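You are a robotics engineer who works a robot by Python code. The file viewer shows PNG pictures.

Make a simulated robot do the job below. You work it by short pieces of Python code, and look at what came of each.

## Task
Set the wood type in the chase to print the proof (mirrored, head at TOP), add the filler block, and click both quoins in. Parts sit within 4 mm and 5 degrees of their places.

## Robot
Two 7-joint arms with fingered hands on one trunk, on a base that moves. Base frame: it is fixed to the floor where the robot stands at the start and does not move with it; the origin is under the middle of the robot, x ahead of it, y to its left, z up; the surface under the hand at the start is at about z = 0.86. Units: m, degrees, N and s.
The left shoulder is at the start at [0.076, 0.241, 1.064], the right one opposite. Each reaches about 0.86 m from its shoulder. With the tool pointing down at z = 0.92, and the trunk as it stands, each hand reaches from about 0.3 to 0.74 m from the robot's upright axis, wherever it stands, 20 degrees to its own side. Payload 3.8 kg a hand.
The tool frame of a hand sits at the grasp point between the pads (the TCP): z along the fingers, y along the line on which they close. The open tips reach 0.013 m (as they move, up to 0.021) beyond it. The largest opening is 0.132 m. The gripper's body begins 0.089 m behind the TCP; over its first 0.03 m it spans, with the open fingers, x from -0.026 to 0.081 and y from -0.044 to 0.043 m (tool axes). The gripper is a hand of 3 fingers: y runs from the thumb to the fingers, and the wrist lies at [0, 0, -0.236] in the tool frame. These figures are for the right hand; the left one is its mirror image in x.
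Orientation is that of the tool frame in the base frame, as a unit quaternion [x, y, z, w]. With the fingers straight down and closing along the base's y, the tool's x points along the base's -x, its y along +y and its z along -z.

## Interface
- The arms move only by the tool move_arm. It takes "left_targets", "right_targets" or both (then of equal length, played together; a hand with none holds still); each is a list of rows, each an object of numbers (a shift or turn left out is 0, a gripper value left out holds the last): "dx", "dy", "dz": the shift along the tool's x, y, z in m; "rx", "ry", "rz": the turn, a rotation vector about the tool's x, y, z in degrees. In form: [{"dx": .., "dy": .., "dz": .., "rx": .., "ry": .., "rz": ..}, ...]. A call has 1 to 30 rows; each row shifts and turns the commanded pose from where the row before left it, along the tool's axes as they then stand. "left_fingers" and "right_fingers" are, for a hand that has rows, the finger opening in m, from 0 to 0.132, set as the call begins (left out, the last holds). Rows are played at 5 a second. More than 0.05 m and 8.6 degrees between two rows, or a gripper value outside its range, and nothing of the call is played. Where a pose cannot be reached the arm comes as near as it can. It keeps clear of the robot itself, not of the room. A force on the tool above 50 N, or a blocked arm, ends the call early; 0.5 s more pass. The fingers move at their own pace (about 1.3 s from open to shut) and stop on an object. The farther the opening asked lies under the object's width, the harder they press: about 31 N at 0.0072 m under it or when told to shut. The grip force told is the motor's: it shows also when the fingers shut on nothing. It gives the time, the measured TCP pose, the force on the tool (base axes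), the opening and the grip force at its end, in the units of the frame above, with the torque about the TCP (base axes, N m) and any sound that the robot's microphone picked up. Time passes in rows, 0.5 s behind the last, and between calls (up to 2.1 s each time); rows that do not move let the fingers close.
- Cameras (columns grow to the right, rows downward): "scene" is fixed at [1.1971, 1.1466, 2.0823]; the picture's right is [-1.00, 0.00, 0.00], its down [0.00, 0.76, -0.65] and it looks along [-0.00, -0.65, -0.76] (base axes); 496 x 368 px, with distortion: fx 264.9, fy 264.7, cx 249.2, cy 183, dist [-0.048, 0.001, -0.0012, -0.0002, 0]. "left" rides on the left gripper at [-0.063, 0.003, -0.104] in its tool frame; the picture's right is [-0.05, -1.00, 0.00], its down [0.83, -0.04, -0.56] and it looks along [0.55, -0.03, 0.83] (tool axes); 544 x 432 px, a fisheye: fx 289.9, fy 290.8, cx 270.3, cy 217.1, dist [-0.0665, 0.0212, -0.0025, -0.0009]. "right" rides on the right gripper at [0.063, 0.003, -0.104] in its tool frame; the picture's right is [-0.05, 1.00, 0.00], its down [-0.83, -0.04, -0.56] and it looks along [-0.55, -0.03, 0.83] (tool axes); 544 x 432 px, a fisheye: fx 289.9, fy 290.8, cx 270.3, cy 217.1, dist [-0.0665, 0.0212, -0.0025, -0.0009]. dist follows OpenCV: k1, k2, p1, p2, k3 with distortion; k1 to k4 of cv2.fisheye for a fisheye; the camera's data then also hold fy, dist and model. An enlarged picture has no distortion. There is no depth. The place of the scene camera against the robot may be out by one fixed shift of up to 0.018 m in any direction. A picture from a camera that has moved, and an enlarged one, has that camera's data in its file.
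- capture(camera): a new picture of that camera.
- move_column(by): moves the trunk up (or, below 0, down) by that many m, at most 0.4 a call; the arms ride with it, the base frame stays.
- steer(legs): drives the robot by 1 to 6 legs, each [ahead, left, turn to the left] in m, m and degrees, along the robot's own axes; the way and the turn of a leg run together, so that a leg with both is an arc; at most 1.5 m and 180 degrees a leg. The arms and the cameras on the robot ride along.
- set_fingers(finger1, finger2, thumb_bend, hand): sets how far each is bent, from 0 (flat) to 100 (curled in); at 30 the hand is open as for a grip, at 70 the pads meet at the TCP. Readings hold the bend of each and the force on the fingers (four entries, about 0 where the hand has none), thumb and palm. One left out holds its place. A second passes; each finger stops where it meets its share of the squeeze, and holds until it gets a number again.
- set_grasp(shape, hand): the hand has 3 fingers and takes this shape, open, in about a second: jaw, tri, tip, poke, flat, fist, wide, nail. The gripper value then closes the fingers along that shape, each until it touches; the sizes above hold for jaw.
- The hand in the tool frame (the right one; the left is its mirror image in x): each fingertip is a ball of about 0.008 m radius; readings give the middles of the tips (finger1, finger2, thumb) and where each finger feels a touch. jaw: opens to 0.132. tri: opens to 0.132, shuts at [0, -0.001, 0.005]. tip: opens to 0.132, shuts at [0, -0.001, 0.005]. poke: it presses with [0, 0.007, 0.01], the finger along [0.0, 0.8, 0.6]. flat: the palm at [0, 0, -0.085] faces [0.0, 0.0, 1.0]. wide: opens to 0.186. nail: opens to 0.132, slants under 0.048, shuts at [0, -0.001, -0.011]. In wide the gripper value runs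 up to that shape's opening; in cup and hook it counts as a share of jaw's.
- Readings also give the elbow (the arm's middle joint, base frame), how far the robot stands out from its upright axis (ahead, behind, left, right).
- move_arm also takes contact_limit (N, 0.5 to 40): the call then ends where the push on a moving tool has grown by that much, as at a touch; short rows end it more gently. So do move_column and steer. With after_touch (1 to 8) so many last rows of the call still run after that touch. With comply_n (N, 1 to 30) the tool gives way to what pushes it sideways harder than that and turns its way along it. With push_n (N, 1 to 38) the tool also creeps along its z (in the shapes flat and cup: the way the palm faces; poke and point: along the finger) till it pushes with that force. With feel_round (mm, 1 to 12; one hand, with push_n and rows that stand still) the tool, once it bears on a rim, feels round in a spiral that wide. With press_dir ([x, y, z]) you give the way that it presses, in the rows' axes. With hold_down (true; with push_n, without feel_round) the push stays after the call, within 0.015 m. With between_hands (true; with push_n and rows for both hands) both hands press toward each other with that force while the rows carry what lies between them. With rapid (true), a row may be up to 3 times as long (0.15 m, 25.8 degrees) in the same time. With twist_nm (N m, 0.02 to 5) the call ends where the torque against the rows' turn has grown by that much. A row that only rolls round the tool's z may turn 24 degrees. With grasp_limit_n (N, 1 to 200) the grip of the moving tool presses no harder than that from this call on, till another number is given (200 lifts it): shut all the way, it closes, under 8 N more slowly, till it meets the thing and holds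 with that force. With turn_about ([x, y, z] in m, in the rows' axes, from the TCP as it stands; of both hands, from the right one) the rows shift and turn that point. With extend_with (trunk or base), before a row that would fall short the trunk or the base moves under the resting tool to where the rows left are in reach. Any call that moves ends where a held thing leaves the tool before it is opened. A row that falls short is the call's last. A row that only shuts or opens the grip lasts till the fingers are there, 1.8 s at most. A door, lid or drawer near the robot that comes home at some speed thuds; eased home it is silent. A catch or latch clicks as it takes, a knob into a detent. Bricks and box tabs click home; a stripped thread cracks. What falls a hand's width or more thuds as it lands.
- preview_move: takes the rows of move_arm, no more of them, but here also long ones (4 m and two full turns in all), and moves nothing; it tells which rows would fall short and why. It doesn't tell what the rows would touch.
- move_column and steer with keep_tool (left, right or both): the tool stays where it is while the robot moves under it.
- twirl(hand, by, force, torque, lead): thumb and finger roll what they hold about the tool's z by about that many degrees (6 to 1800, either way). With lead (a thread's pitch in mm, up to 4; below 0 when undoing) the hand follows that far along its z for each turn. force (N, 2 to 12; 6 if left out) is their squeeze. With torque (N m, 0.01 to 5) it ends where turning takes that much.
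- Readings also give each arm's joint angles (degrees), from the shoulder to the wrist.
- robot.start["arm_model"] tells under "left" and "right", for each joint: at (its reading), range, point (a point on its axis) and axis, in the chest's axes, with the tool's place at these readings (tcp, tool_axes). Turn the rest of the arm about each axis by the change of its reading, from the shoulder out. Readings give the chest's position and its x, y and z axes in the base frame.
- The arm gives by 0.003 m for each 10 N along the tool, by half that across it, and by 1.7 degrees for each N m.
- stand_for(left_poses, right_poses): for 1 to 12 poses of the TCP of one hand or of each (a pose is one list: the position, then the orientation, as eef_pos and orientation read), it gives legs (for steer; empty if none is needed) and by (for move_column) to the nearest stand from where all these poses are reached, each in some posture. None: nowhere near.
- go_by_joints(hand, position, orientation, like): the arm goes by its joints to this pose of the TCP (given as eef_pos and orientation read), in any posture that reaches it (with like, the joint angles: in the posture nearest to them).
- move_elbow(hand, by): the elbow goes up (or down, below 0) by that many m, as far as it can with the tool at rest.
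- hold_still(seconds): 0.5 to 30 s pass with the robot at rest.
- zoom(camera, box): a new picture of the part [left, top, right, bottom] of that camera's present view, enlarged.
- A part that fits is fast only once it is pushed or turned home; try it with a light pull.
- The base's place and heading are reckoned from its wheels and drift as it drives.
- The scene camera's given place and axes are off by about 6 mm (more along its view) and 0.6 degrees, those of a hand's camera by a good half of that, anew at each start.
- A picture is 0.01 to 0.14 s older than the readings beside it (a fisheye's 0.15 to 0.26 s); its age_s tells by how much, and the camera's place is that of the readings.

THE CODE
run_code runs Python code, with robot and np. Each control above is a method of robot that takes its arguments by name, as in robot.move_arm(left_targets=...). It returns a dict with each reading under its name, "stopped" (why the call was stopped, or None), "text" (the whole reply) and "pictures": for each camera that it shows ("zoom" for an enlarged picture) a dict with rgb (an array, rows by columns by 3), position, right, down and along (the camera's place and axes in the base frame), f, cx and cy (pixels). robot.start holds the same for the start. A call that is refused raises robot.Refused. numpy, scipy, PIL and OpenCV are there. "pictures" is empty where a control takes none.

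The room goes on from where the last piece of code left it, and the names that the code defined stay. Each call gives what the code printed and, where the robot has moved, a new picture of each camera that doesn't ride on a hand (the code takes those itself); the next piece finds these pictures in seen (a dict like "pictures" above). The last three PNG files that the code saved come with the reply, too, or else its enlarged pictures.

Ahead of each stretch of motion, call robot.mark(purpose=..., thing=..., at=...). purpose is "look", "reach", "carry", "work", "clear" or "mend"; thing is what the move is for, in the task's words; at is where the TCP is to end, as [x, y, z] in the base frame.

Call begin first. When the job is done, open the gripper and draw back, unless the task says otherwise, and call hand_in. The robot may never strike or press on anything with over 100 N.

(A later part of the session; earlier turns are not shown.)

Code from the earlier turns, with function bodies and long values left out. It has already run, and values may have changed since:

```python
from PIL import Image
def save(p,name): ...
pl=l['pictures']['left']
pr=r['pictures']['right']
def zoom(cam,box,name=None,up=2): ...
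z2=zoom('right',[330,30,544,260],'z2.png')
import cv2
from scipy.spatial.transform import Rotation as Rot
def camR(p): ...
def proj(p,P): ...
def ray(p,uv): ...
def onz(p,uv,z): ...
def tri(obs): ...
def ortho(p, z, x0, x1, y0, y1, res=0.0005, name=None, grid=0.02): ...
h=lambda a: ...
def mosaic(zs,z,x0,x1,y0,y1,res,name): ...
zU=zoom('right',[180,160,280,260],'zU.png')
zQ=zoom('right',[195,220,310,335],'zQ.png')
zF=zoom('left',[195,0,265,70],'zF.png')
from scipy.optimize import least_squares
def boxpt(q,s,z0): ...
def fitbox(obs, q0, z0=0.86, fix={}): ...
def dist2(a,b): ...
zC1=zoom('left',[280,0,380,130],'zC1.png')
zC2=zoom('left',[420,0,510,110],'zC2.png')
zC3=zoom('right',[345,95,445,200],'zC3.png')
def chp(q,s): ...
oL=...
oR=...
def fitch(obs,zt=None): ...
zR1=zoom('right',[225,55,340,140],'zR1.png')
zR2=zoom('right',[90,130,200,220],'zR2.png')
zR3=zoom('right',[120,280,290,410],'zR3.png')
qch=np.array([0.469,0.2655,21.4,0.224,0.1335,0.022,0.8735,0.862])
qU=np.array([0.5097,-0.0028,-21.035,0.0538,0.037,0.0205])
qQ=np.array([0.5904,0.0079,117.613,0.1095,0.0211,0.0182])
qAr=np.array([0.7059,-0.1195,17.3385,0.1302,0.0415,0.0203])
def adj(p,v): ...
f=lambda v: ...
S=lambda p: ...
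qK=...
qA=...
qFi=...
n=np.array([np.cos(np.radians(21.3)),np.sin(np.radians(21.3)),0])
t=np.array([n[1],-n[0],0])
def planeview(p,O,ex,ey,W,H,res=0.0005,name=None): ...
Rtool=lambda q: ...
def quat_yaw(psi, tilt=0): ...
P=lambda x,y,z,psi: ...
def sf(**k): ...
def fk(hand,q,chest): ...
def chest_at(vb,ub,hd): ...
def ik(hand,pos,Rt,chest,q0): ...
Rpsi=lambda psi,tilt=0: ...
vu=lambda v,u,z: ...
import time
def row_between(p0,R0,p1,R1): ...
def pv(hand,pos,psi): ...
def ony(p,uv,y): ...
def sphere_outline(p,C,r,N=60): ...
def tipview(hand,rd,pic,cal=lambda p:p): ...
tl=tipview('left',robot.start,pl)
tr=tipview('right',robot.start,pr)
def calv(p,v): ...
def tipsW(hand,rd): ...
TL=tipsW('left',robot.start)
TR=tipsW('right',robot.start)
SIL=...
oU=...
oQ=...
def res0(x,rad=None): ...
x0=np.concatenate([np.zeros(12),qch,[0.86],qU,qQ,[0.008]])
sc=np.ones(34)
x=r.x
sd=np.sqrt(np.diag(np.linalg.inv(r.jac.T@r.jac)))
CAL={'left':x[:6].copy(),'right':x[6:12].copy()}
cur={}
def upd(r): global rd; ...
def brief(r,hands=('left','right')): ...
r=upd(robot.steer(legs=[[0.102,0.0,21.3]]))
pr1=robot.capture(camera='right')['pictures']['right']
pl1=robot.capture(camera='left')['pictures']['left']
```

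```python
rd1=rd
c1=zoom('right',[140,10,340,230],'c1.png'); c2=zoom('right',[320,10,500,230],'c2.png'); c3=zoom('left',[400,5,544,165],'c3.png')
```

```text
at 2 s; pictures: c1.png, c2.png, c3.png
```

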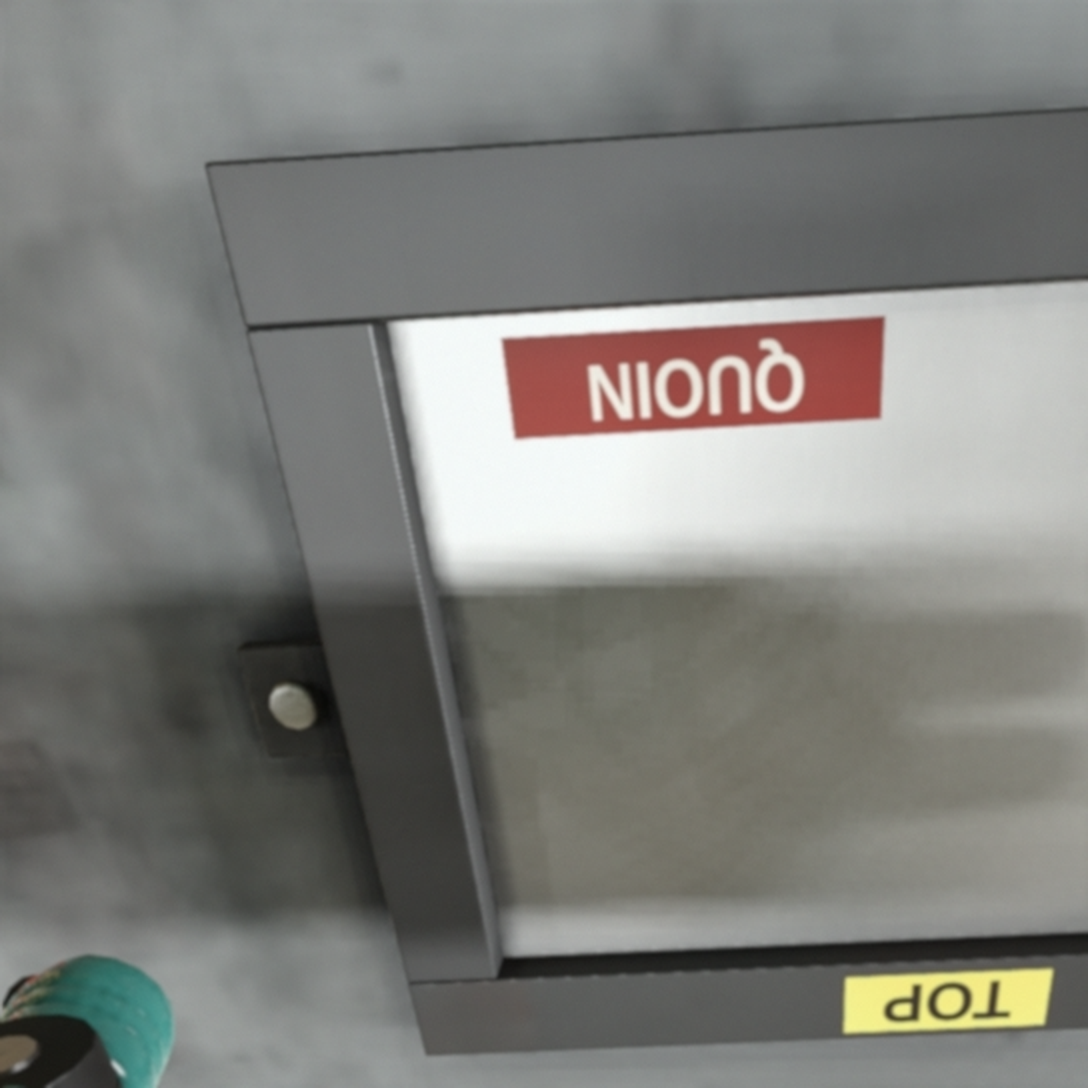

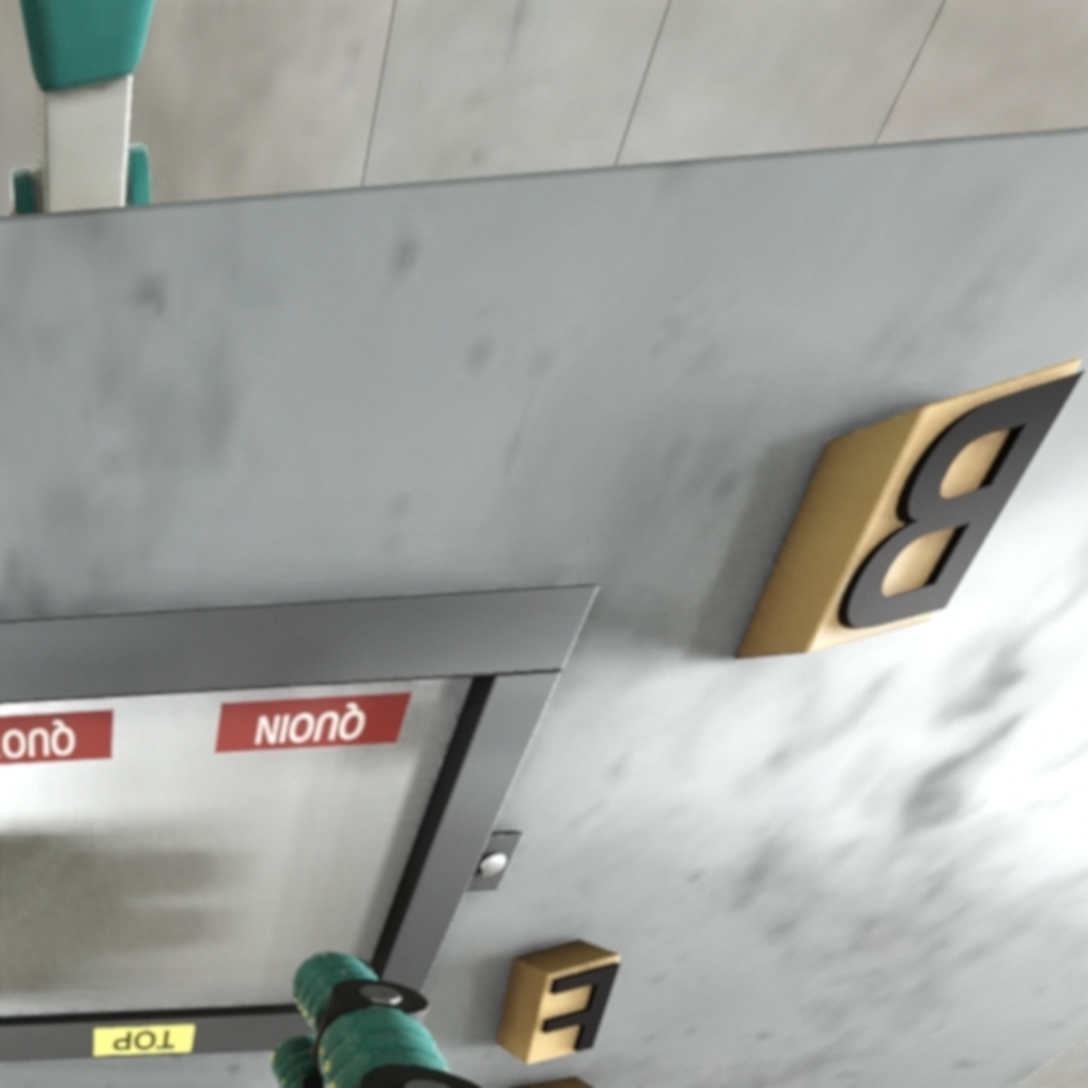

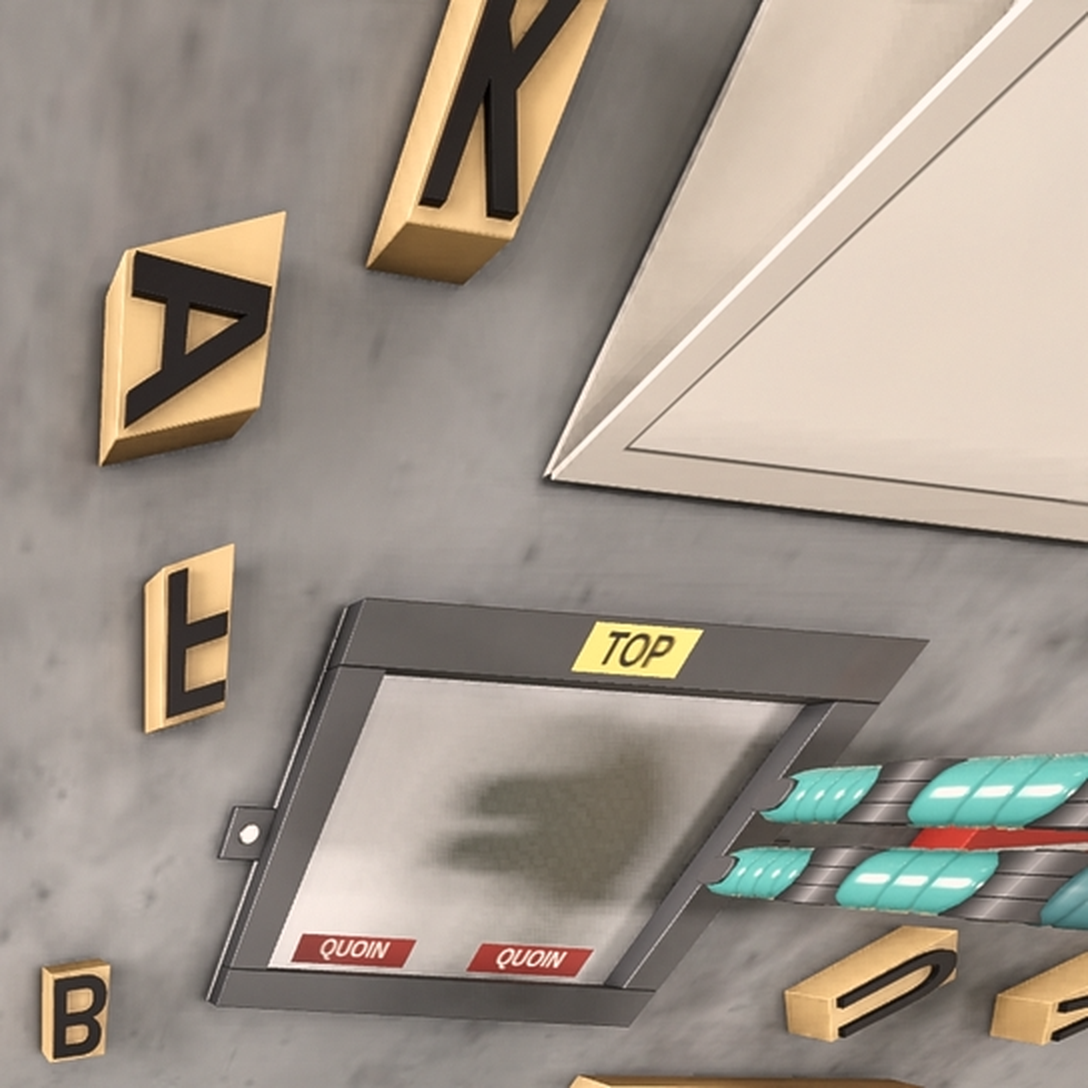

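```python
# general bundle: views = (hand, stand, id); objects = chase, boxes, free landmarks
OBS=[]   # (hand,stand,view,pic,uv,obj,s)
def addobs(hand,stand,view,pic,obj,lst,half=True):
    for uv,s in lst: OBS.append((hand,stand,view,pic,h(uv) if half else uv,obj,s))
for p,uv,s in oL: addobs('left',0,'L0',p,'ch',[(uv,s)])
for p,uv,s in oR: addobs('right',0,'R0',p,'ch',[(uv,s)])
for hd,p,uv,s in oU: addobs(hd,0,hd[0].upper()+'0',p,'U',[(uv,s)])
for hd,p,uv,s in oQ: addobs(hd,0,hd[0].upper()+'0',p,'Q1',[(uv,s)])
addobs('right',0,'R0',zQ,'L',[((646,757),(1,1,1)),((724,899),(1,-1,1)),((269,842),(-1,1,1)),((361,978),(-1,-1,1)),((651,638),(1,1,0)),((726,776),(1,-1,0)),((290,723),(-1,1,0))])
addobs('right',0,'R0',zR3,'Ar',[((368,207),(-1,1,1)),((398,145),(-1,1,0)),((625,473),(1,1,1)),((639,410),(1,1,0)),((504,500),(1,-1,1))])
addobs('right',0,'R0',zR1,'Ru',[((913,287),(1,1,1)),((962,434),(1,-1,1)),((867,267),(1,1,0))]); addobs('right',0,'R0',zR2,'Ru',[((205,703),(-1,1,1)),((290,632),(-1,1,0))])
addobs('left',0,'L0',zF,'F',[((520,131),(1,-1,1)),((321,342),(1,1,1)),((647,833),(-1,1,1)),((846,657),(-1,-1,1))])
addobs('right',1,'R1',c1,'ch',[((207,163),(1,1,-1,1,1)),((248,329),(1,1,-1,0,1)),((371,322),(1,0,-1,0,1)),((410,983),(1,1,1,0,1)),((426,1055),(1,1,1,1,1)),((497,978),(1,0,1,0,1)),((503,958),(1,0,1,0,0))])
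addobs('right',1,'R1',c2,'ch',[((600,585),(-1,1,-1,1,1)),((560,670),(-1,1,-1,0,1)),((496,673),(-1,0,-1,0,1))])
addobs('right',1,'R1',c2,'F',[((550,972),(-1,-1,1)),((621,955),(-1,1,1)),((528,1063),(1,-1,1)),((514,960),(-1,-1,0)),((582,940),(-1,1,0)),((497,1042),(1,-1,0))])
addobs('left',1,'L1',c3,'ch',[((366,598),(-1,1,1,1,1)),((930,641),(1,1,1,1,1)),((880,704),(1,1,1,0,1)),((835,702),(1,0,1,0,1)),((384,674),(-1,0,1,0,1)),((267,969),(-1,0,-1,0,1)),((217,1005),(-1,1,-1,1,1)),((628,1027),(1,1,-1,1,1)),((622,988),(1,0,-1,0,1))])
addobs('left',1,'L1',c3,'F',[((235,543),(1,-1,1)),((163,567),(1,1,1)),((224,708),(-1,-1,1)),((143,734),(-1,1,0))])
addobs('left',1,'L1',c3,'A',[((286,211),(1,1,1)),((258,408),(1,-1,1)),((126,250),(-1,1,1)),((118,438),(-1,-1,1)),((99,466),(-1,-1,0)),((233,437),(1,-1,0))])
addobs('left',1,'L1',c3,'K',[((406,221),(-1,1,1)),((514,238),(-1,-1,1)),((366,267),(-1,1,0)),((463,284),(-1,-1,0))])
# quoin labels: landmarks named by (label, u-side, v-side)
def lab(hand,stand,view,pic,d):
    for k,uv in d.items(): addobs(hand,stand,view,pic,'lm',[(uv,k)])
lab('right',1,'R1',c1,{'R+-':(502,339),'R++':(516,438),'R--':(885,316),'R-+':(881,417),'T+-':(844,977),'T++':(843,1034),'T--':(1054,968),'T-+':(1047,1025)})
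lab('right',1,'R1',c2,{'L+-':(222,704),'L++':(215,753),'L--':(411,692),'L-+':(398,742)})
lab('left',1,'L1',c3,{'L-+':(303,934),'L--':(292,961),'L++':(417,940),'L+-':(403,967),'R-+':(483,944),'R--':(466,971),'R++':(594,950),'R+-':(576,977),'T-+':(596,621),'T--':(571,671),'T++':(704,629),'T+-':(676,678)})
lab('left',0,'L0',zC1,{'L-+':(576,800),'L--':(586,873),'L++':(902,685),'L+-':(904,763)})
lab('left',0,'L0',zC2,{'R-+':(146,962),'R--':(145,998),'R++':(308,906),'R+-':(303,945),'T-+':(46,602),'T--':(48,663),'T++':(194,536),'T+-':(191,601)})
lab('right',0,'R0',zC3,{'R++':(573,589)}); lab('right',0,'R0',z2,{'R-+':(508,791),'L++':(609,748),'L-+':(806,672),'T--':(606,963)})
BOX={'U':qU.copy(),'Q1':qQ.copy(),'L':np.array([0.6597,0.001,106.1,0.0537,0.031,0.02]),'Ar':qAr.copy(),'Ru':np.array([0.4404,-0.0172,113.14,0.2218,0.0116,0.0203]),'F':np.array([.458,.484,38.5,.054,.029,.0203]),'A':qA.copy(),'K':qK.copy()}
TYPEH={'U','L','Ar','Ru','F','A','K','E','R'}; LETT={'U','L','F','A','K','E','R'}
G=dict(ch=qch.copy(),z0=0.862,hT=0.0203,lT=0.054,lab=np.array([0.055,-0.055,0.034,0.008,0.024,0.009,0.0775]),drift={0:np.zeros(3)},view={},rad=0.008)
STAND=1
def lmpt(q,lb,k):
    x,y,a,W,H,tt,zt,zb=q; nn=np.array([np.cos(np.radians(a)),np.sin(np.radians(a))]); rr=np.array([nn[1],-nn[0]])
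    su=1 if k[1]=='+' else -1; sv=1 if k[2]=='+' else -1
    if k[0]=='T': u,v,z=su*lb[4],lb[6]+sv*lb[5],zt+0.0002
    else: u,v,z=(1 if k[0]=='R' else -1)*lb[0]+su*lb[2],lb[1]+sv*lb[3],zb+0.0002
    Pp=np.array([x,y])+rr*u+nn*v; return np.array([Pp[0],Pp[1],z])
def bundle(verbose=True):
    views=sorted({o[2] for o in OBS}); stands=sorted({o[1] for o in OBS}-{STAND}); boxes=sorted({o[5] for o in OBS}-{'ch','lm'})
    parts=[('cl',CAL['left']),('cr',CAL['right']),('ch',G['ch']),('g',np.array([G['z0'],G['hT'],G['lT'],G['rad']])),('lab',G['lab'])]+[('d%d'%s,G['drift'].get(s,np.zeros(3))) for s in stands]+[('v'+v,G['view'].get(v,np.zeros(6))) for v in views]+[('b'+b,BOX[b]) for b in boxes]
    idx={}; k=0
    for nm,v in parts: idx[nm]=slice(k,k+len(v)); k+=len(v)
    x0=np.concatenate([v for _,v in parts]); sc=np.ones(k); sc[idx['ch'].start+2]=1000
    for b in boxes: sc[idx['b'+b].start+2]=1000
    pre=[(o[3]['position'],camR(o[3]),camR(o[3]).T@ray(o[3],o[4])) for o in OBS]
    preS=[(hd,p['position'],camR(p),camR(p).T@ray(p,uv),C) for hd,p,uv,C in SIL]
    def f(x):
        c={hd:(x[idx[k]][:3],Rot.from_rotvec(x[idx[k]][3:]).as_matrix()) for hd,k in (('left','cl'),('right','cr'))}
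        vv={v:(x[idx['v'+v]][:3],Rot.from_rotvec(x[idx['v'+v]][3:]).as_matrix()) for v in views}
        dd={s:(x[idx['d%d'%s]],Rot.from_rotvec([0,0,x[idx['d%d'%s]][2]]).as_matrix()) for s in stands}
        z0,hT,lT,rad=x[idx['g']]; O=[];D=[];PW=[]
        for o,(pos,R,dc) in zip(OBS,pre):
            hd,s,v,_,_,obj,ss=o
            o3=pos+R@c[hd][0]+vv[v][0]; d=vv[v][1]@R@c[hd][1]@dc
            if s!=STAND: o3=dd[s][1]@o3+np.array([dd[s][0][0],dd[s][0][1],0]); d=dd[s][1]@d
            Pw=chp(x[idx['ch']],ss) if obj=='ch' else lmpt(x[idx['ch']],x[idx['lab']],ss) if obj=='lm' else boxpt(x[idx['b'+obj]],ss,z0)
            O.append(o3);D.append(d);PW.append(Pw)
        O,D,PW=map(np.array,(O,D,PW)); dist=np.linalg.norm(PW-O,axis=1,keepdims=True)
        r=list((np.cross(PW-O,D)/(0.0001+0.0006*dist)).ravel())
        for hd,pos,R,dc,C in preS: r.append((np.linalg.norm(np.cross(C-pos-R@c[hd][0],R@c[hd][1]@dc))-rad)/0.0012)
        for k in ('cl','cr'): r+=list(x[idx[k]]/np.array([.004,.004,.007,.006,.006,.006]))
        for v in views: r+=list(x[idx['v'+v]]/np.array([.0005,.0005,.0005,.001,.001,.001]))
        for s in stands: r+=list(x[idx['d%d'%s]]/np.array([.004,.004,.01]))
        for b in boxes:
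            q=x[idx['b'+b]]
            r.append((q[5]-hT)/(0.0001 if b in TYPEH else 1)); r.append((q[3]-lT)/(0.0001 if b in LETT else 1))
        r.append((rad-0.008)/0.0005)
        return np.array(r)
    r=least_squares(f,x0,x_scale=sc,loss='soft_l1',max_nfev=25); x=r.x
    sd=np.sqrt(np.diag(np.linalg.pinv(r.jac.T@r.jac)))
    CAL['left'],CAL['right']=x[idx['cl']],x[idx['cr']]; G['ch']=x[idx['ch']]; G['z0'],G['hT'],G['lT'],G['rad']=x[idx['g']]; G['lab']=x[idx['lab']]
    for s in stands: G['drift'][s]=x[idx['d%d'%s]]
    for v in views: G['view'][v]=x[idx['v'+v]]
    for b in boxes: BOX[b]=x[idx['b'+b]]
    if verbose:
        for nm,_ in parts: print(nm,x[idx[nm]],'+-',sd[idx[nm]] if nm in('cl','cr','ch','g') else '')
        e=np.linalg.norm(r.fun[:3*len(OBS)].reshape(-1,3),axis=1); print('rms',np.sqrt(np.mean(e**2)),[(OBS[i][2],OBS[i][5],OBS[i][6],round(e[i],1)) for i in np.argsort(-e)[:5]])
t0=time.time(); bundle(); print(time.time()-t0)
```

```text
cl [0.0014 0.0014 0.009  0.0012 0.0034 0.0062] +- [0.0006 0.0006 0.001  0.0019 0.0017 0.0021]
cr [ 0.0008 -0.0016 -0.0031  0.0015  0.0037 -0.002 ] +- [0.0005 0.0006 0.001  0.002  0.0019 0.0021]
ch [ 0.4617  0.267  21.4095  0.2196  0.1308  0.0216  0.8775  0.8662] +- [0.0007 0.0006 0.1412 0.0005 0.0004 0.0001 0.0013 0.0013]
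g [0.8631 0.0198 0.0532 0.0079] +- [0.0013 0.0002 0.0002 0.0004]
lab [ 0.0549 -0.0542  0.0348  0.0077  0.0253  0.0081  0.0774] +- 
d0 [-0.0001  0.0007  0.0016] +- 
vL0 [0.0001 0.0001 0.0002 0.0001 0.     0.0004] +- 
vL1 [ 0.0001 -0.0002 -0.     -0.0002 -0.0001 -0.0002] +- 
vR0 [-0.0001 -0.0001 -0.0005 -0.0004  0.0001 -0.0002] +- 
vR1 [-0.0001  0.0002  0.0002  0.0005  0.0002  0.0002] +- 
bA [  0.515    0.5374 -57.4612   0.0531   0.0415   0.0198] +- 
bAr [ 0.6996 -0.1137 17.6822  0.1287  0.041   0.0198] +- 
bF [ 0.4514  0.4817 38.2726  0.0531  0.0285  0.0198] +- 
bK [ 0.5941  0.4779 19.3851  0.0532  0.0387  0.0198] +- 
bL [  0.6534   0.0053 106.3205   0.0532   0.0307   0.0198] +- 
bQ1 [  0.5849   0.0119 117.7963   0.1083   0.021    0.0181] +- 
bRu [  0.4365  -0.0138 113.4121   0.2199   0.0116   0.0198] +- 
bU [  0.5052   0.0007 -20.8534   0.0532   0.0366   0.0199] +- 
rms 1.543549843721116 [('L0', 'U', (-1, -1, 0), np.float64(5.1)), ('R0', 'ch', (-1, 0, 1, 0, 0), np.float64(4.9)), ('L1', 'ch', (-1, 0, 1, 0, 1), np.float64(4.9)), ('R1', 'F', (-1, -1, 0), np.float64(4.3)), ('R0', 'ch', (-1, 0, -1, 0, 1), np.float64(4.1))]
13.59739637374878
at 2 s; pictures: none, as the robot has not moved
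```

```python
def chest(): return (np.array(rd['chest position']),np.array(rd['chest axes']).T)
# proof board as a cloud (table axes), with stand fins
aa,bb=np.meshgrid(np.linspace(-0.148,0.258,42),np.linspace(0,1,30))
BOARD=np.array([vu(0.650+0.143*b,a,0.865+0.247*b) for a,b in zip(aa.ravel(),bb.ravel())])
from scipy.spatial import cKDTree
BT=cKDTree(BOARD)
def hand_spheres(hand,p,R,gap):
    s=1 if hand=='right' else -1; y=gap/2+0.008; L=[]
    for z,yy,rr in [(0.012,y,0.009),(-0.01,y,0.01),(-0.03,y,0.011),(-0.06,(y+0.036)/2,0.012),(-0.09,0.036,0.013)]:
        L+=[((0.012,yy,z),rr),((-0.012,yy,z),rr),((0,-yy,z),rr)]
    L+=[((0,0.018,-0.11),0.032),((0,-0.018,-0.11),0.032),((0,0,-0.145),0.042),((0,0,-0.185),0.042),((0,0,-0.236),0.05),((0.063*s,0,-0.11),0.024),((0.04*s,0,-0.13),0.02)]
    return np.array([p+R@np.array(a) for a,_ in L]),np.array([b for _,b in L])
def clear_board(hand,p,R,gap,arm=None):
    C,rr=hand_spheres(hand,p,R,gap)
    if arm is not None:
        C=np.vstack([C,[arm[3]+(arm[5]-arm[3])*f for f in np.linspace(0,1,7)]]); rr=np.concatenate([rr,np.full(7,0.05)])
    return float((BT.query(C)[0]-rr).min())
kx,ky=BOX['K'][:2]
q1,e=ik('left',np.array([kx,ky,0.965]),Rpsi(199.4),chest(),np.array([118,58,-72,62,-83,100,28.])); print(q1,e)
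q0=np.array(rd['left_joint angles'])
for f in np.linspace(0,1,11):
    p,R,pts=fk('left',q0+(q1-q0)*f,chest()); print(round(f,1),np.round([p@n,p@t,p[2]],3),np.round(R[:,2],2),'clear',round(clear_board('left',p,R,0.132,pts),3),'elbow',np.round(pts[3],2))
```

```text
[118.3781  58.9133 -72.172   64.4558 -83.2595 100.4153  30.9322] 2.0284090754957254e-05
0.0 [ 0.463 -0.417  1.127] [-0.  0. -1.] clear 0.338 elbow [0.   0.52 1.26]
0.1 [ 0.482 -0.439  1.104] [ 0.07 -0.08 -0.99] clear 0.321 elbow [0.   0.54 1.23]
0.2 [ 0.506 -0.45   1.077] [ 0.11 -0.15 -0.98] clear 0.302 elbow [0.02 0.56 1.19]
0.3 [ 0.533 -0.449  1.047] [ 0.13 -0.21 -0.97] clear 0.278 elbow [0.04 0.58 1.16]
0.4 [ 0.564 -0.437  1.019] [ 0.14 -0.26 -0.96] clear 0.25 elbow [0.07 0.59 1.14]
0.5 [ 0.595 -0.414  0.994] [ 0.12 -0.29 -0.95] clear 0.22 elbow [0.1  0.59 1.12]
0.6 [ 0.626 -0.384  0.974] [ 0.09 -0.29 -0.95] clear 0.19 elbow [0.14 0.59 1.11]
0.7 [ 0.656 -0.347  0.96 ] [ 0.06 -0.27 -0.96] clear 0.161 elbow [0.19 0.58 1.11]
0.8 [ 0.682 -0.308  0.954] [ 0.02 -0.21 -0.98] clear 0.138 elbow [0.23 0.56 1.11]
0.9 [ 0.706 -0.268  0.955] [ 0.   -0.12 -0.99] clear 0.102 elbow [0.27 0.54 1.13]
1.0 [ 0.727 -0.229  0.965] [ 0. -0. -1.] clear 0.052 elbow [0.3  0.51 1.14]
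at 2 s; pictures: none, as the robot has not moved
```

```python
robot.mark(purpose='reach',thing='letter K',at=[float(kx),float(ky),0.892])
r=upd(robot.go_by_joints(hand='left',position=[float(kx),float(ky),0.965],orientation=[float(a) for a in quat_yaw(199.4)],like=[float(a) for a in q1])); brief(r,['left'])
def cap(hand,name=None):
    p=robot.capture(camera=hand)['pictures'][hand]
    if name: save(p,name)
    return p
C=lambda hand,p:calv(p,CAL[hand])
def zoom_on(hand,pic,pts,name=None,margin=12,up=2):
    uv=proj(C(hand,pic),np.array(pts)); lo=uv.min(0)-margin; hi=uv.max(0)+margin
    box=[int(max(0,lo[0])),int(max(0,lo[1])),int(min(544,hi[0])),int(min(432,hi[1]))]
    return zoom(hand,box,name,up)
def corners(q,z0): return [boxpt(q,(a,b,c),z0) for c in (1,0) for a,b in ((1,1),(1,-1),(-1,-1),(-1,1))]
pl2=cap('left','l2.png')
k1=zoom_on('left',pl2,corners(BOX['K'],G['z0']),'k1.png')
k2=zoom_on('left',pl2,[chp(G['ch'],(a,1,b,1,1)) for a in (1,-1) for b in (1,-1)],'k2.png')
```

```text
t 4.9 stopped: None
  left [0.5948 0.4794 0.9647] vu [ 0.7283 -0.2306] psi 199.22 zaxis [0.0028 0.0005] F [-0.3, -0.4, 0.7] gap 0.132 grip 0.0 q [119.7, 59.5, -74.0, 64.9, -82.1, 99.7, 30.9]
at 5 s; pictures: scene, l2.png, k1.png, k2.png
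```

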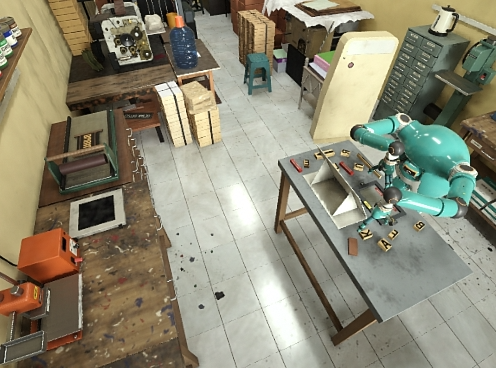

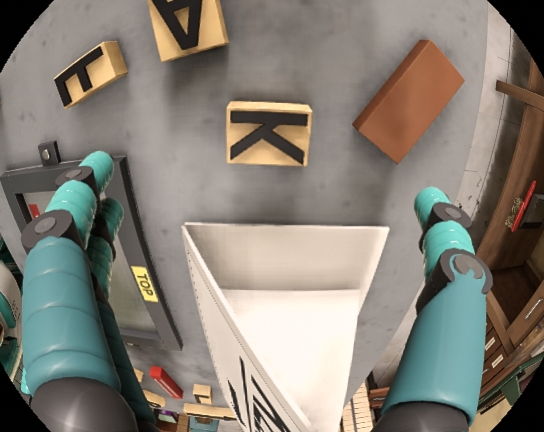

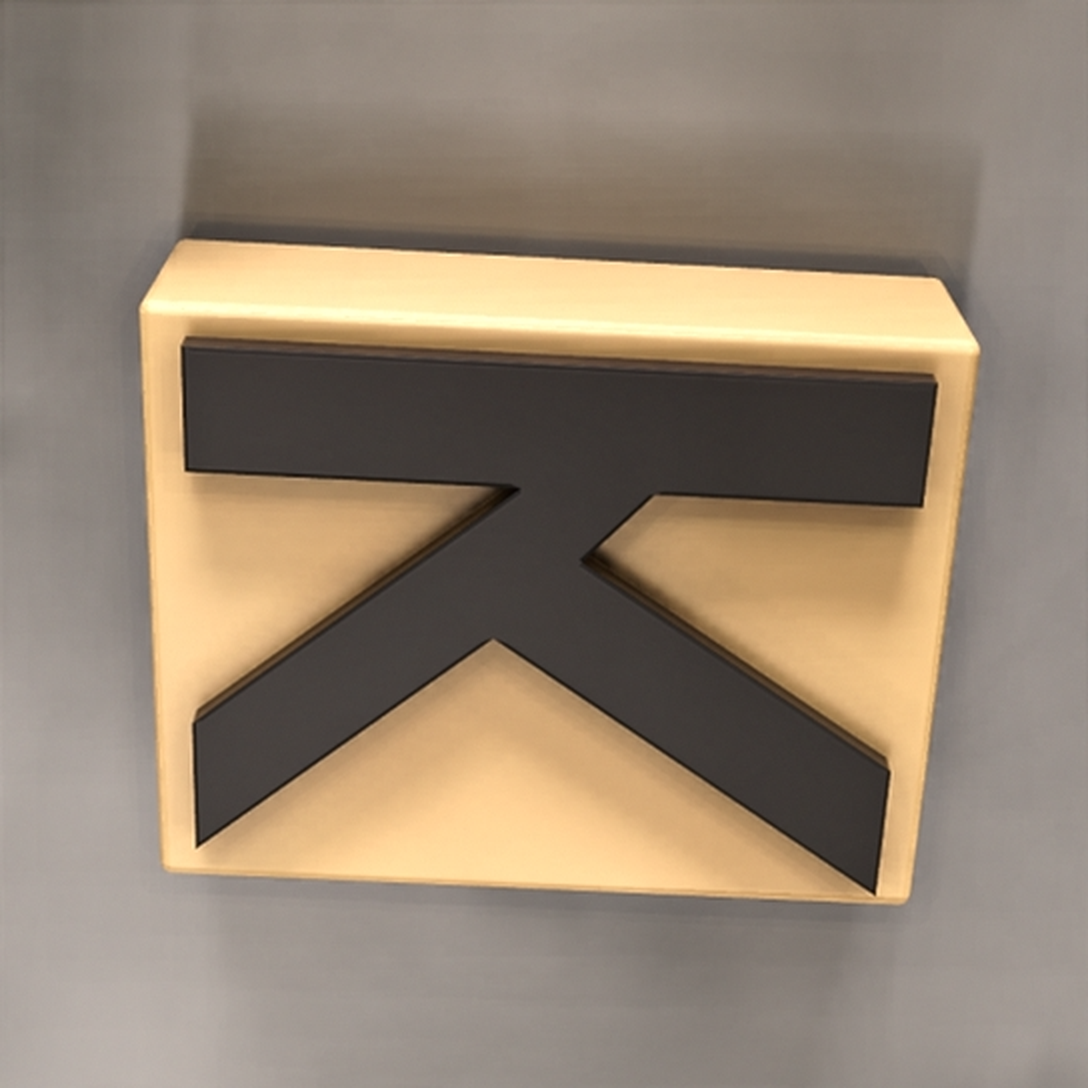

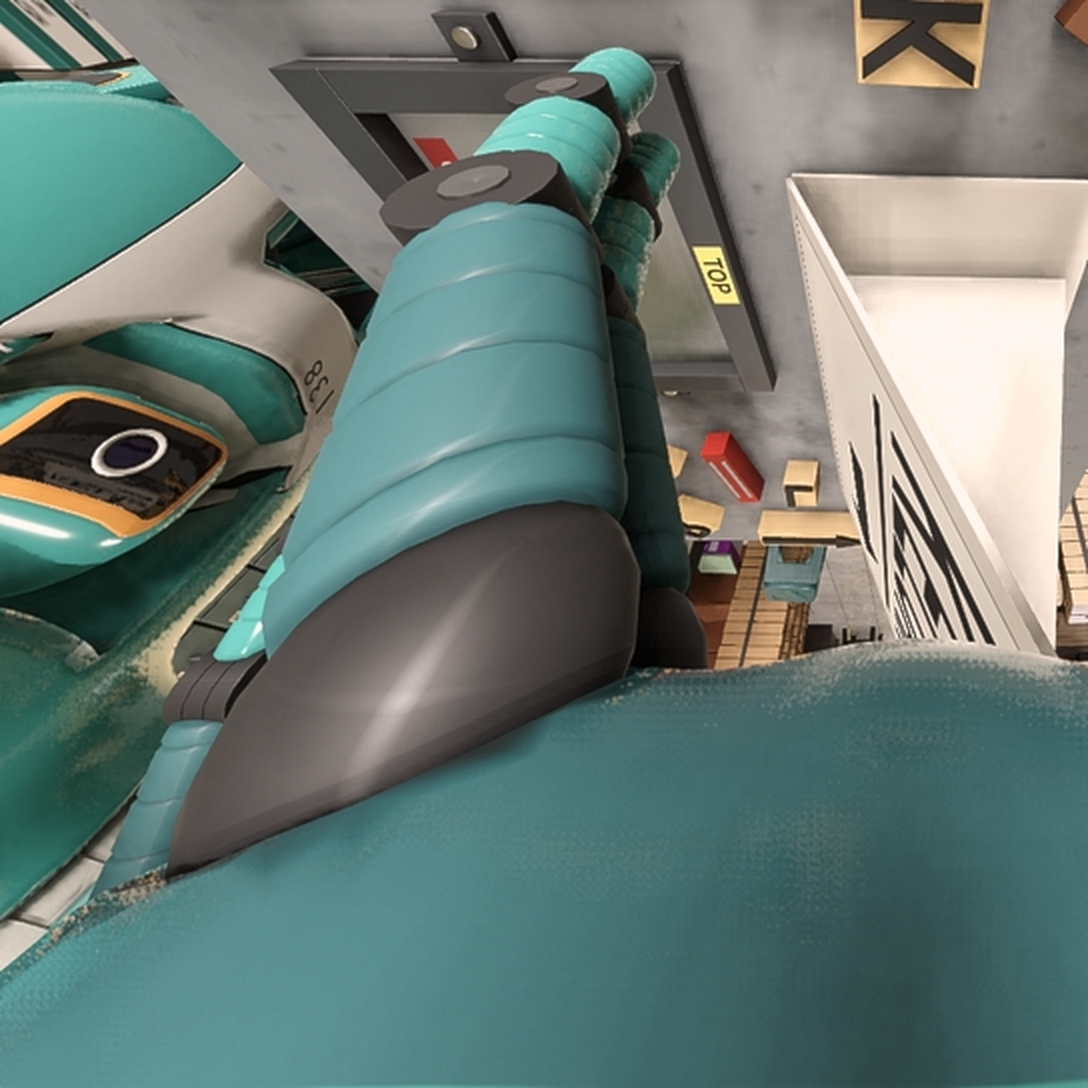

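```python
k3=zoom('left',[50,0,235,115],'k3.png'); k4=zoom('left',[345,30,475,170],'k4.png'); k5=zoom('left',[110,250,200,360],'k5.png')
```

```text
at 5 s; pictures: k3.png, k4.png, k5.png
```

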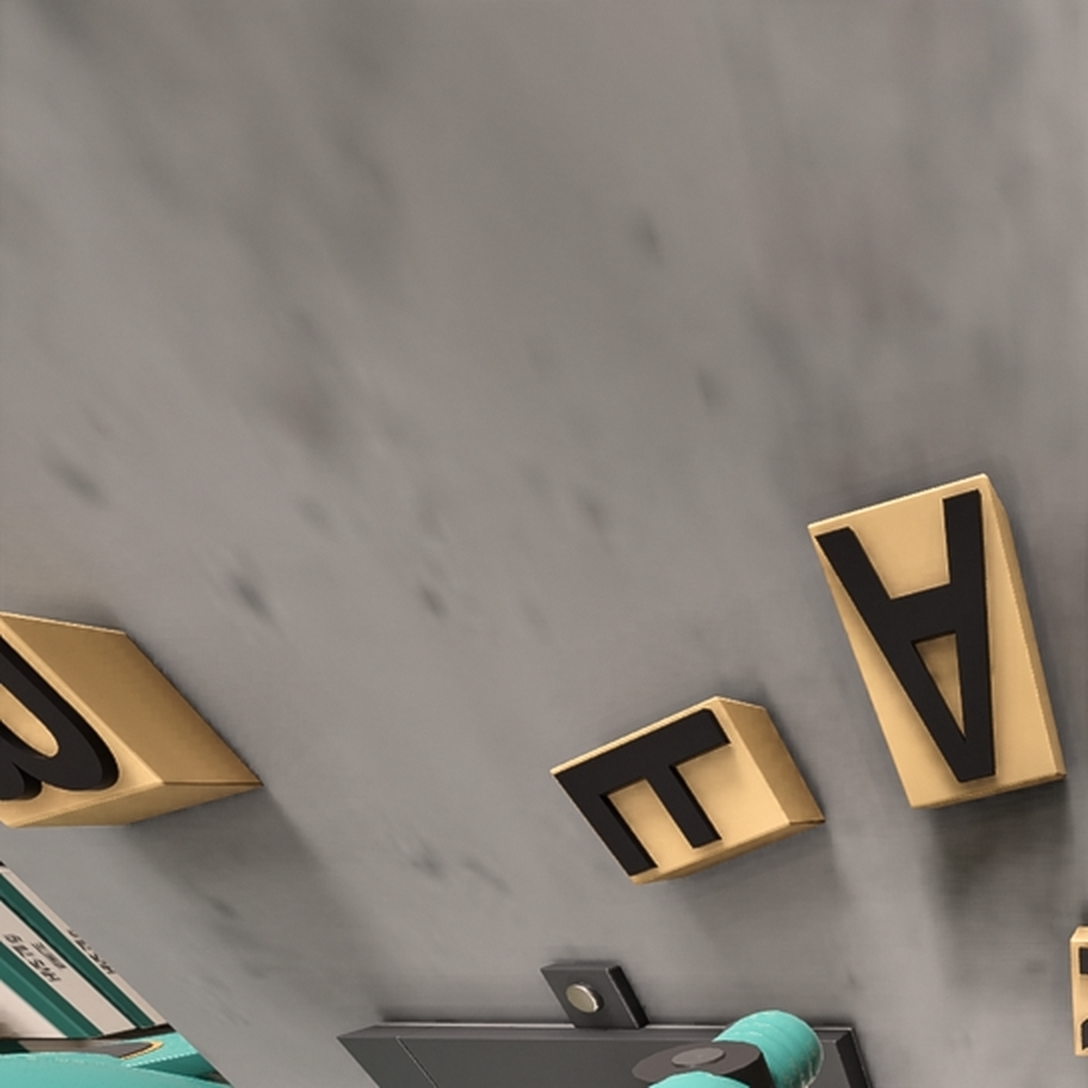

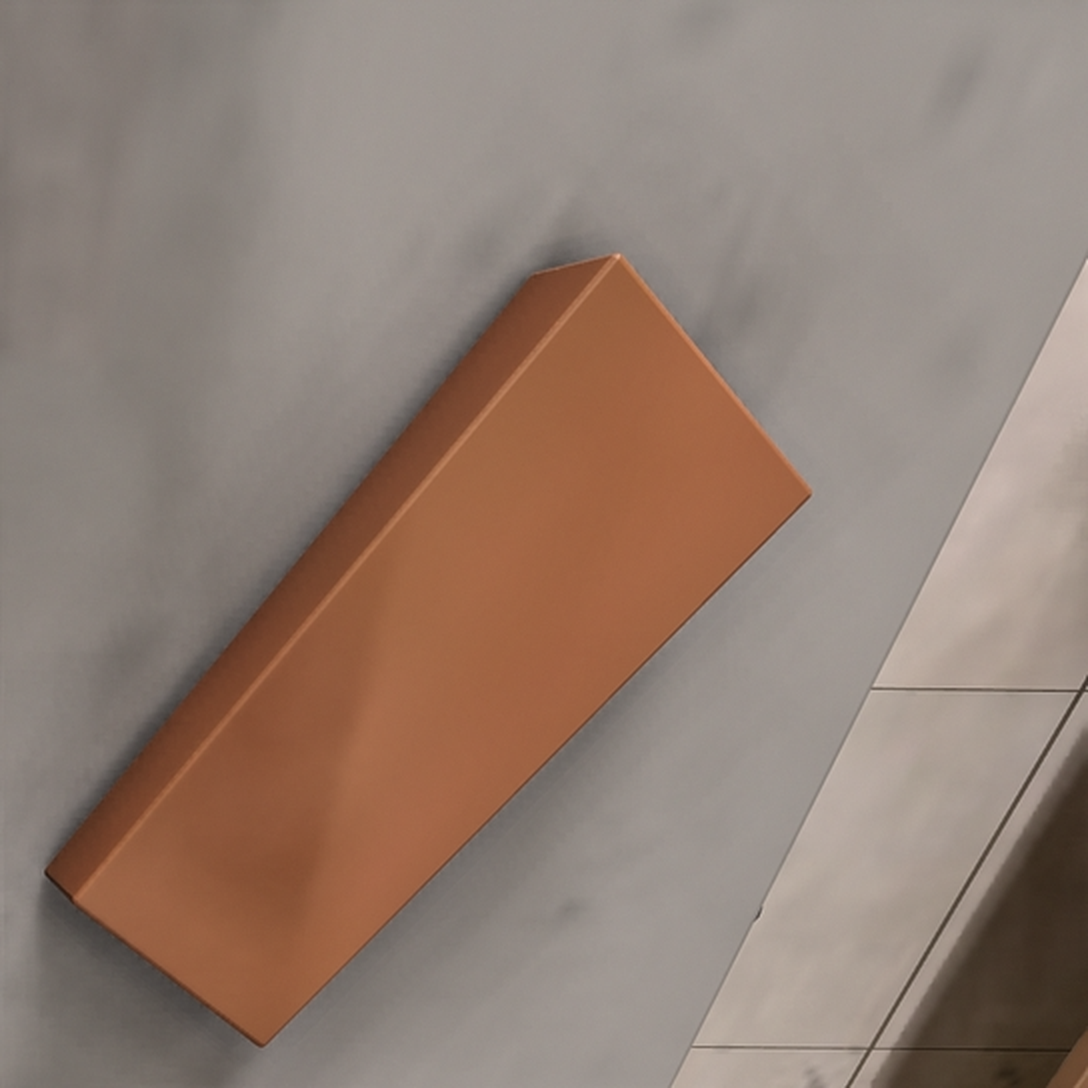

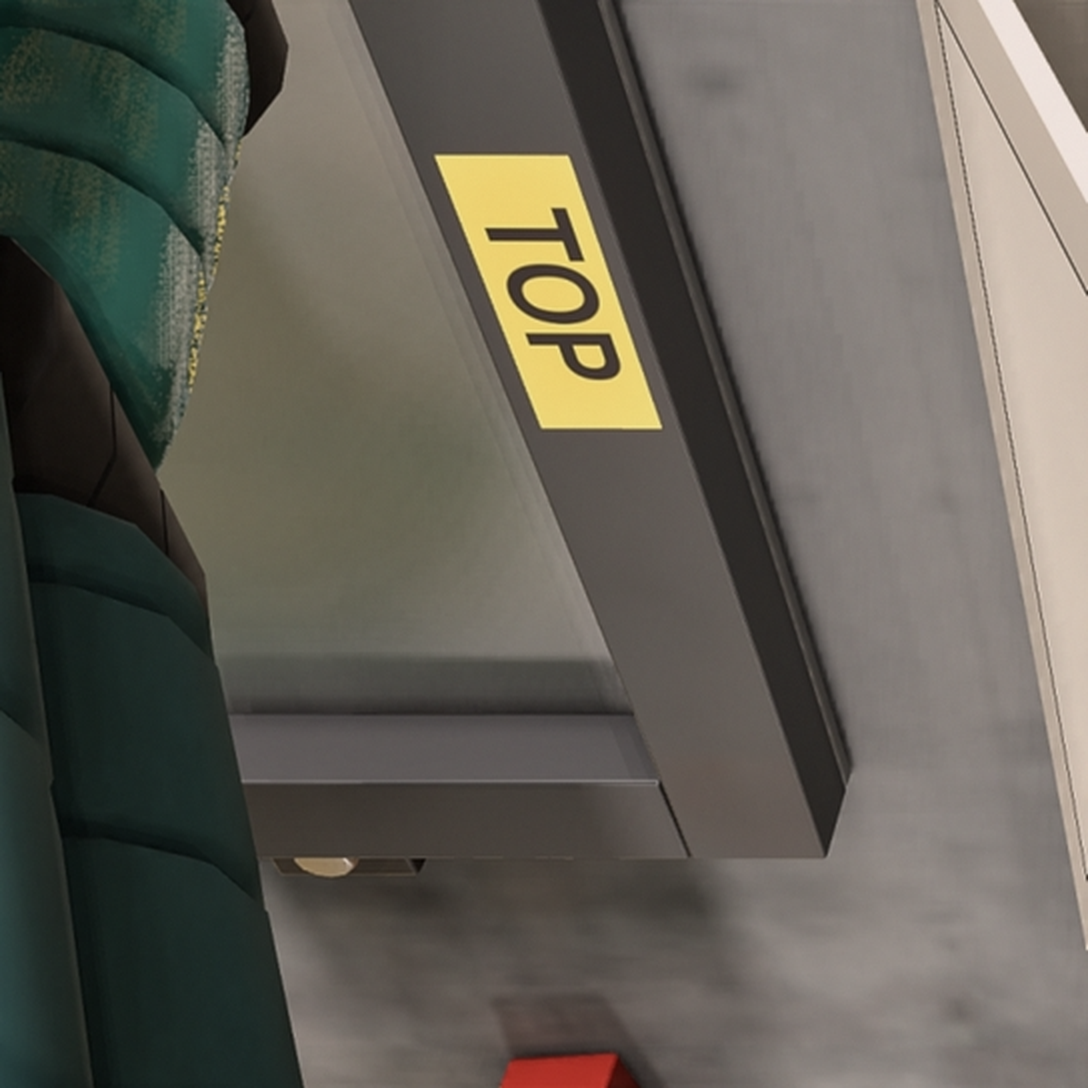

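```python
addobs('left',1,'L2',k1,'K',[((139,305),(-1,1,1)),((982,347),(1,1,1)),((910,906),(1,-1,1)),((162,872),(-1,-1,1)),((181,238),(-1,1,0)),((940,278),(1,1,0))])
addobs('left',1,'L2',k3,'A',[((807,524),(-1,-1,1)),((987,473),(-1,1,1)),((1064,776),(1,1,1)),((911,809),(1,-1,1))])
addobs('left',1,'L2',k3,'F',[((550,771),(-1,1,1)),((717,696),(1,1,1)),((791,823),(1,-1,1)),((633,885),(-1,-1,1)),((764,707),(1,1,0)),((825,821),(1,-1,0))])
addobs('left',1,'L2',k3,'ch',[((337,1038),(-1,1,-1,1,1)),((398,1038),(-1,1,-1,0,1))])
addobs('left',1,'L2',k5,'ch',[((826,858),(1,1,1,1,1)),((690,857),(1,1,1,0,1)),((659,781),(1,0,1,0,1))])
lab('left',1,'L2',k5,{'T--':(434,154),'T-+':(569,155),'T++':(662,430),'T+-':(541,429)})
BOX['Fi']=qFi.copy()
addobs('left',1,'L2',k4,'Fi',[((619,252),(-1,-1,1)),((813,492),(-1,1,1)),((262,1049),(1,1,1)),((73,901),(1,-1,1)),((532,274),(-1,-1,0)),((44,872),(1,-1,0))])
bundle()
```

```text
cl [0.0015 0.0013 0.0091 0.0014 0.0027 0.0056] +- [0.0004 0.0006 0.0009 0.0014 0.0014 0.0017]
cr [ 0.001  -0.0016 -0.0031  0.0009  0.0031 -0.0021] +- [0.0005 0.0006 0.001  0.002  0.0017 0.0017]
ch [ 0.4618  0.2673 21.3912  0.2194  0.1308  0.0216  0.8777  0.8664] +- [0.0006 0.0006 0.1076 0.0004 0.0003 0.0001 0.0011 0.0011]
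g [0.8633 0.0198 0.0534 0.0079] +- [0.0011 0.0002 0.0002 0.0004]
lab [ 0.0548 -0.0542  0.0348  0.0077  0.0252  0.0081  0.0772] +- 
d0 [-0.0002  0.001   0.0013] +- 
vL0 [ 0.0002  0.      0.0004 -0.0005 -0.0001  0.0004] +- 
vL1 [ 0.0001 -0.0003  0.0004 -0.0003 -0.0005 -0.0005] +- 
vL2 [-0.0001 -0.0001 -0.0016 -0.0008  0.0009  0.0002] +- 
vR0 [-0.0002 -0.     -0.0003 -0.0004  0.     -0.0002] +- 
vR1 [-0.      0.0003  0.0002  0.0006  0.0003  0.0003] +- 
bA [  0.5153   0.5375 -57.3722   0.0534   0.0419   0.0198] +- 
bAr [ 0.6998 -0.1137 17.6139  0.129   0.0411  0.0198] +- 
bF [ 0.4515  0.4818 38.527   0.0534  0.0284  0.0198] +- 
bFi [   0.6774    0.5446 -101.7391    0.0886    0.0413    0.0166] +- 
bK [ 0.5945  0.4778 19.1698  0.0535  0.0387  0.0198] +- 
bL [  0.6536   0.0055 106.3688   0.0534   0.0307   0.0198] +- 
bQ1 [  0.585    0.0121 117.803    0.1084   0.021    0.0181] +- 
bRu [  0.4364  -0.0135 113.3821   0.22     0.0116   0.0198] +- 
bU [  0.5052   0.001  -20.8872   0.0534   0.0366   0.0199] +- 
rms 1.583510723025594 [('L2', 'A', (1, 1, 1), np.float64(7.5)), ('L0', 'U', (-1, -1, 0), np.float64(5.3)), ('L1', 'ch', (-1, 0, 1, 0, 1), np.float64(5.0)), ('R0', 'ch', (-1, 0, 1, 0, 0), np.float64(4.8)), ('R1', 'F', (-1, -1, 0), np.float64(4.4))]
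at 5 s; pictures: none, as the robot has not moved
```

```python
from scipy.interpolate import PchipInterpolator, CubicSpline
def psi_of(R): return np.degrees(np.arctan2(R[1,1],R[0,1]))
def ease(N,a=0.25):
    # trapezoid speed profile with smooth ends, N steps
    s=np.linspace(0,1,2001); w=np.minimum(1,np.minimum(s,1-s)/a); w=w*w*(3-2*w)+0.04; c=np.cumsum(w); c=(c-c[0])/(c[-1]-c[0])
    return np.interp(np.arange(1,N+1)/N,s,c)
def plan(hand,wps,dpsi=None,psi=None,tilt=0,turn=(0,1),vmax=0.04,wmax=8.2,N=None,start=None,R1=None):
    """smooth path through corner points wps (rounded corners); yaw turns by dpsi over the share 'turn' of the way"""
    p0,R0=start or cur[hand]; pts=np.array([p0]+[np.array(w,float) for w in wps])
    for it in range(4):   # corner cutting
        if len(pts)>2:
            new=[pts[0]]
            for i in range(len(pts)-1):
                a,b=pts[i],pts[i+1]
                if i>0: new.append(0.75*a+0.25*b)
                if i<len(pts)-2: new.append(0.25*a+0.75*b)
            pts=np.array(new+[pts[-1]])
    L=np.concatenate([[0],np.cumsum(np.linalg.norm(np.diff(pts,axis=0),axis=1)+1e-9)])
    ps0=psi_of(R0)
    if psi is not None:
        d=(psi-ps0+180)%360-180
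        if dpsi is not None: d+=360*round((dpsi-d)/360)
        dpsi=d
    dpsi=dpsi or 0.0
    E0=Rot.from_matrix(Rpsi(ps0).T@R0).as_rotvec()
    E1=Rot.from_matrix(Rpsi(ps0+dpsi).T@(R1 if R1 is not None else Rpsi(ps0+dpsi,tilt))).as_rotvec()
    s=np.linspace(0,1,801); g=np.clip((s-turn[0])/(turn[1]-turn[0]),0,1); k=np.ones(81)/81
    g=np.convolve(np.concatenate([np.zeros(40),g,np.ones(40)]),k,'valid'); g=(g-g[0])/(g[-1]-g[0])
    ang=np.hypot(dpsi,np.degrees(np.linalg.norm(E1-E0)))
    T=np.concatenate([[0],np.cumsum(np.maximum(np.diff(s)*L[-1]/vmax,np.diff(g)*ang/wmax)+1e-9)])
    Nmin=max(2,int(np.ceil(T[-1]+2.6)))
    N=max(N or 0,Nmin); a=min(0.45,max(0.02,(1-T[-1]/N)*0.95))
    ss=np.interp(ease(N,a)*T[-1],T,s); out=[]
    for x in ss:
        gg=np.interp(x,s,g)
        out.append((np.array([np.interp(x*L[-1],L,pts[:,i]) for i in range(3)]),Rpsi(ps0+dpsi*gg)@Rot.from_rotvec(E0+(E1-E0)*gg).as_matrix()))
    return out
def to_rows(hand,poses):
    p,R=cur[hand]; rows=[]
    for p1,R1 in poses: rows.append(row_between(p,R,p1,R1)); p,R=p1,R1
    return rows
def check(hand,poses,gap=0.08):
    q=np.array(rd[hand+'_joint angles']); cl=[]; er=[]
    for p,R in poses:
        q,e=ik(hand,p,R,chest(),q); er.append(e); cl.append(clear_board(hand,p,R,gap,fk(hand,q,chest())[2]))
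    rows=to_rows(hand,poses)
    pvw=robot.preview_move(**{hand+'_targets':rows})['text'].split('\n')[0]
    print(hand,len(poses),'rows; max step %.3f, turn %.1f; board clearance %.3f; ik err %.1f; q end'%(max(np.linalg.norm([r['dx'],r['dy'],r['dz']]) for r in rows),max(np.linalg.norm([r['rx'],r['ry'],r['rz']]) for r in rows),min(cl),max(er)),np.round(q),'|',pvw)
def go(left=None,right=None,show=True,**kw):
    a={}; N=max(len(left or []),len(right or []))
    for hd,ps in (('left',left),('right',right)):
        if ps: a[hd+'_targets']=to_rows(hd,ps)+[dict(dx=0.0)]*(N-len(ps))
    r=upd(robot.move_arm(**a,**kw))
    if show: brief(r,[hd for hd,ps in (('left',left),('right',right)) if ps])
    return r
def grip(hand,gap=0.0,force=10):
    r=upd(robot.move_arm(**{hand+'_targets':[dict(dx=0.0)],hand+'_fingers':gap},grasp_limit_n=force)); brief(r,[hand]); print('  tips',r[hand+'_fingertips'],'ff',r[hand+'_finger forces'],'T',r[hand+'_ft_torque']); return r
def mark(purpose,thing,at): robot.mark(purpose=purpose,thing=thing,at=[float(a) for a in at])
tgt=np.array([BOX['K'][0],BOX['K'][1],0.8926])
ps=plan('left',[tgt],psi=BOX['K'][2]+180,vmax=0.018); check('left',ps)
mark('reach','letter K',tgt)
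r=go(left=ps,left_fingers=0.072); print(r['left_fingertips'])
```

```text
left 7 rows; max step 0.017, turn 0.0; board clearance 0.041; ik err 0.0; q end [113.  60. -75.  69. -84.  92.  33.] | every row is in reach
t 6.8 stopped: None
  left [0.5948 0.476  0.8974] vu [ 0.7271 -0.2274] psi 199.22 zaxis [-0.0067 -0.0026] F [1.6, 1.1, 9.7] gap 0.0701 grip 0.1 q [112.9, 59.4, -74.6, 68.6, -83.9, 93.2, 32.4]
  > left joints allow a turn about the tool's z of: [200.0, -140.0]
[[-0.0121, 0.0423, 0.0046], [0.0118, 0.0432, 0.0049], [0.0005, -0.0447, 0.0036]]
at 7 s; pictures: scene
```

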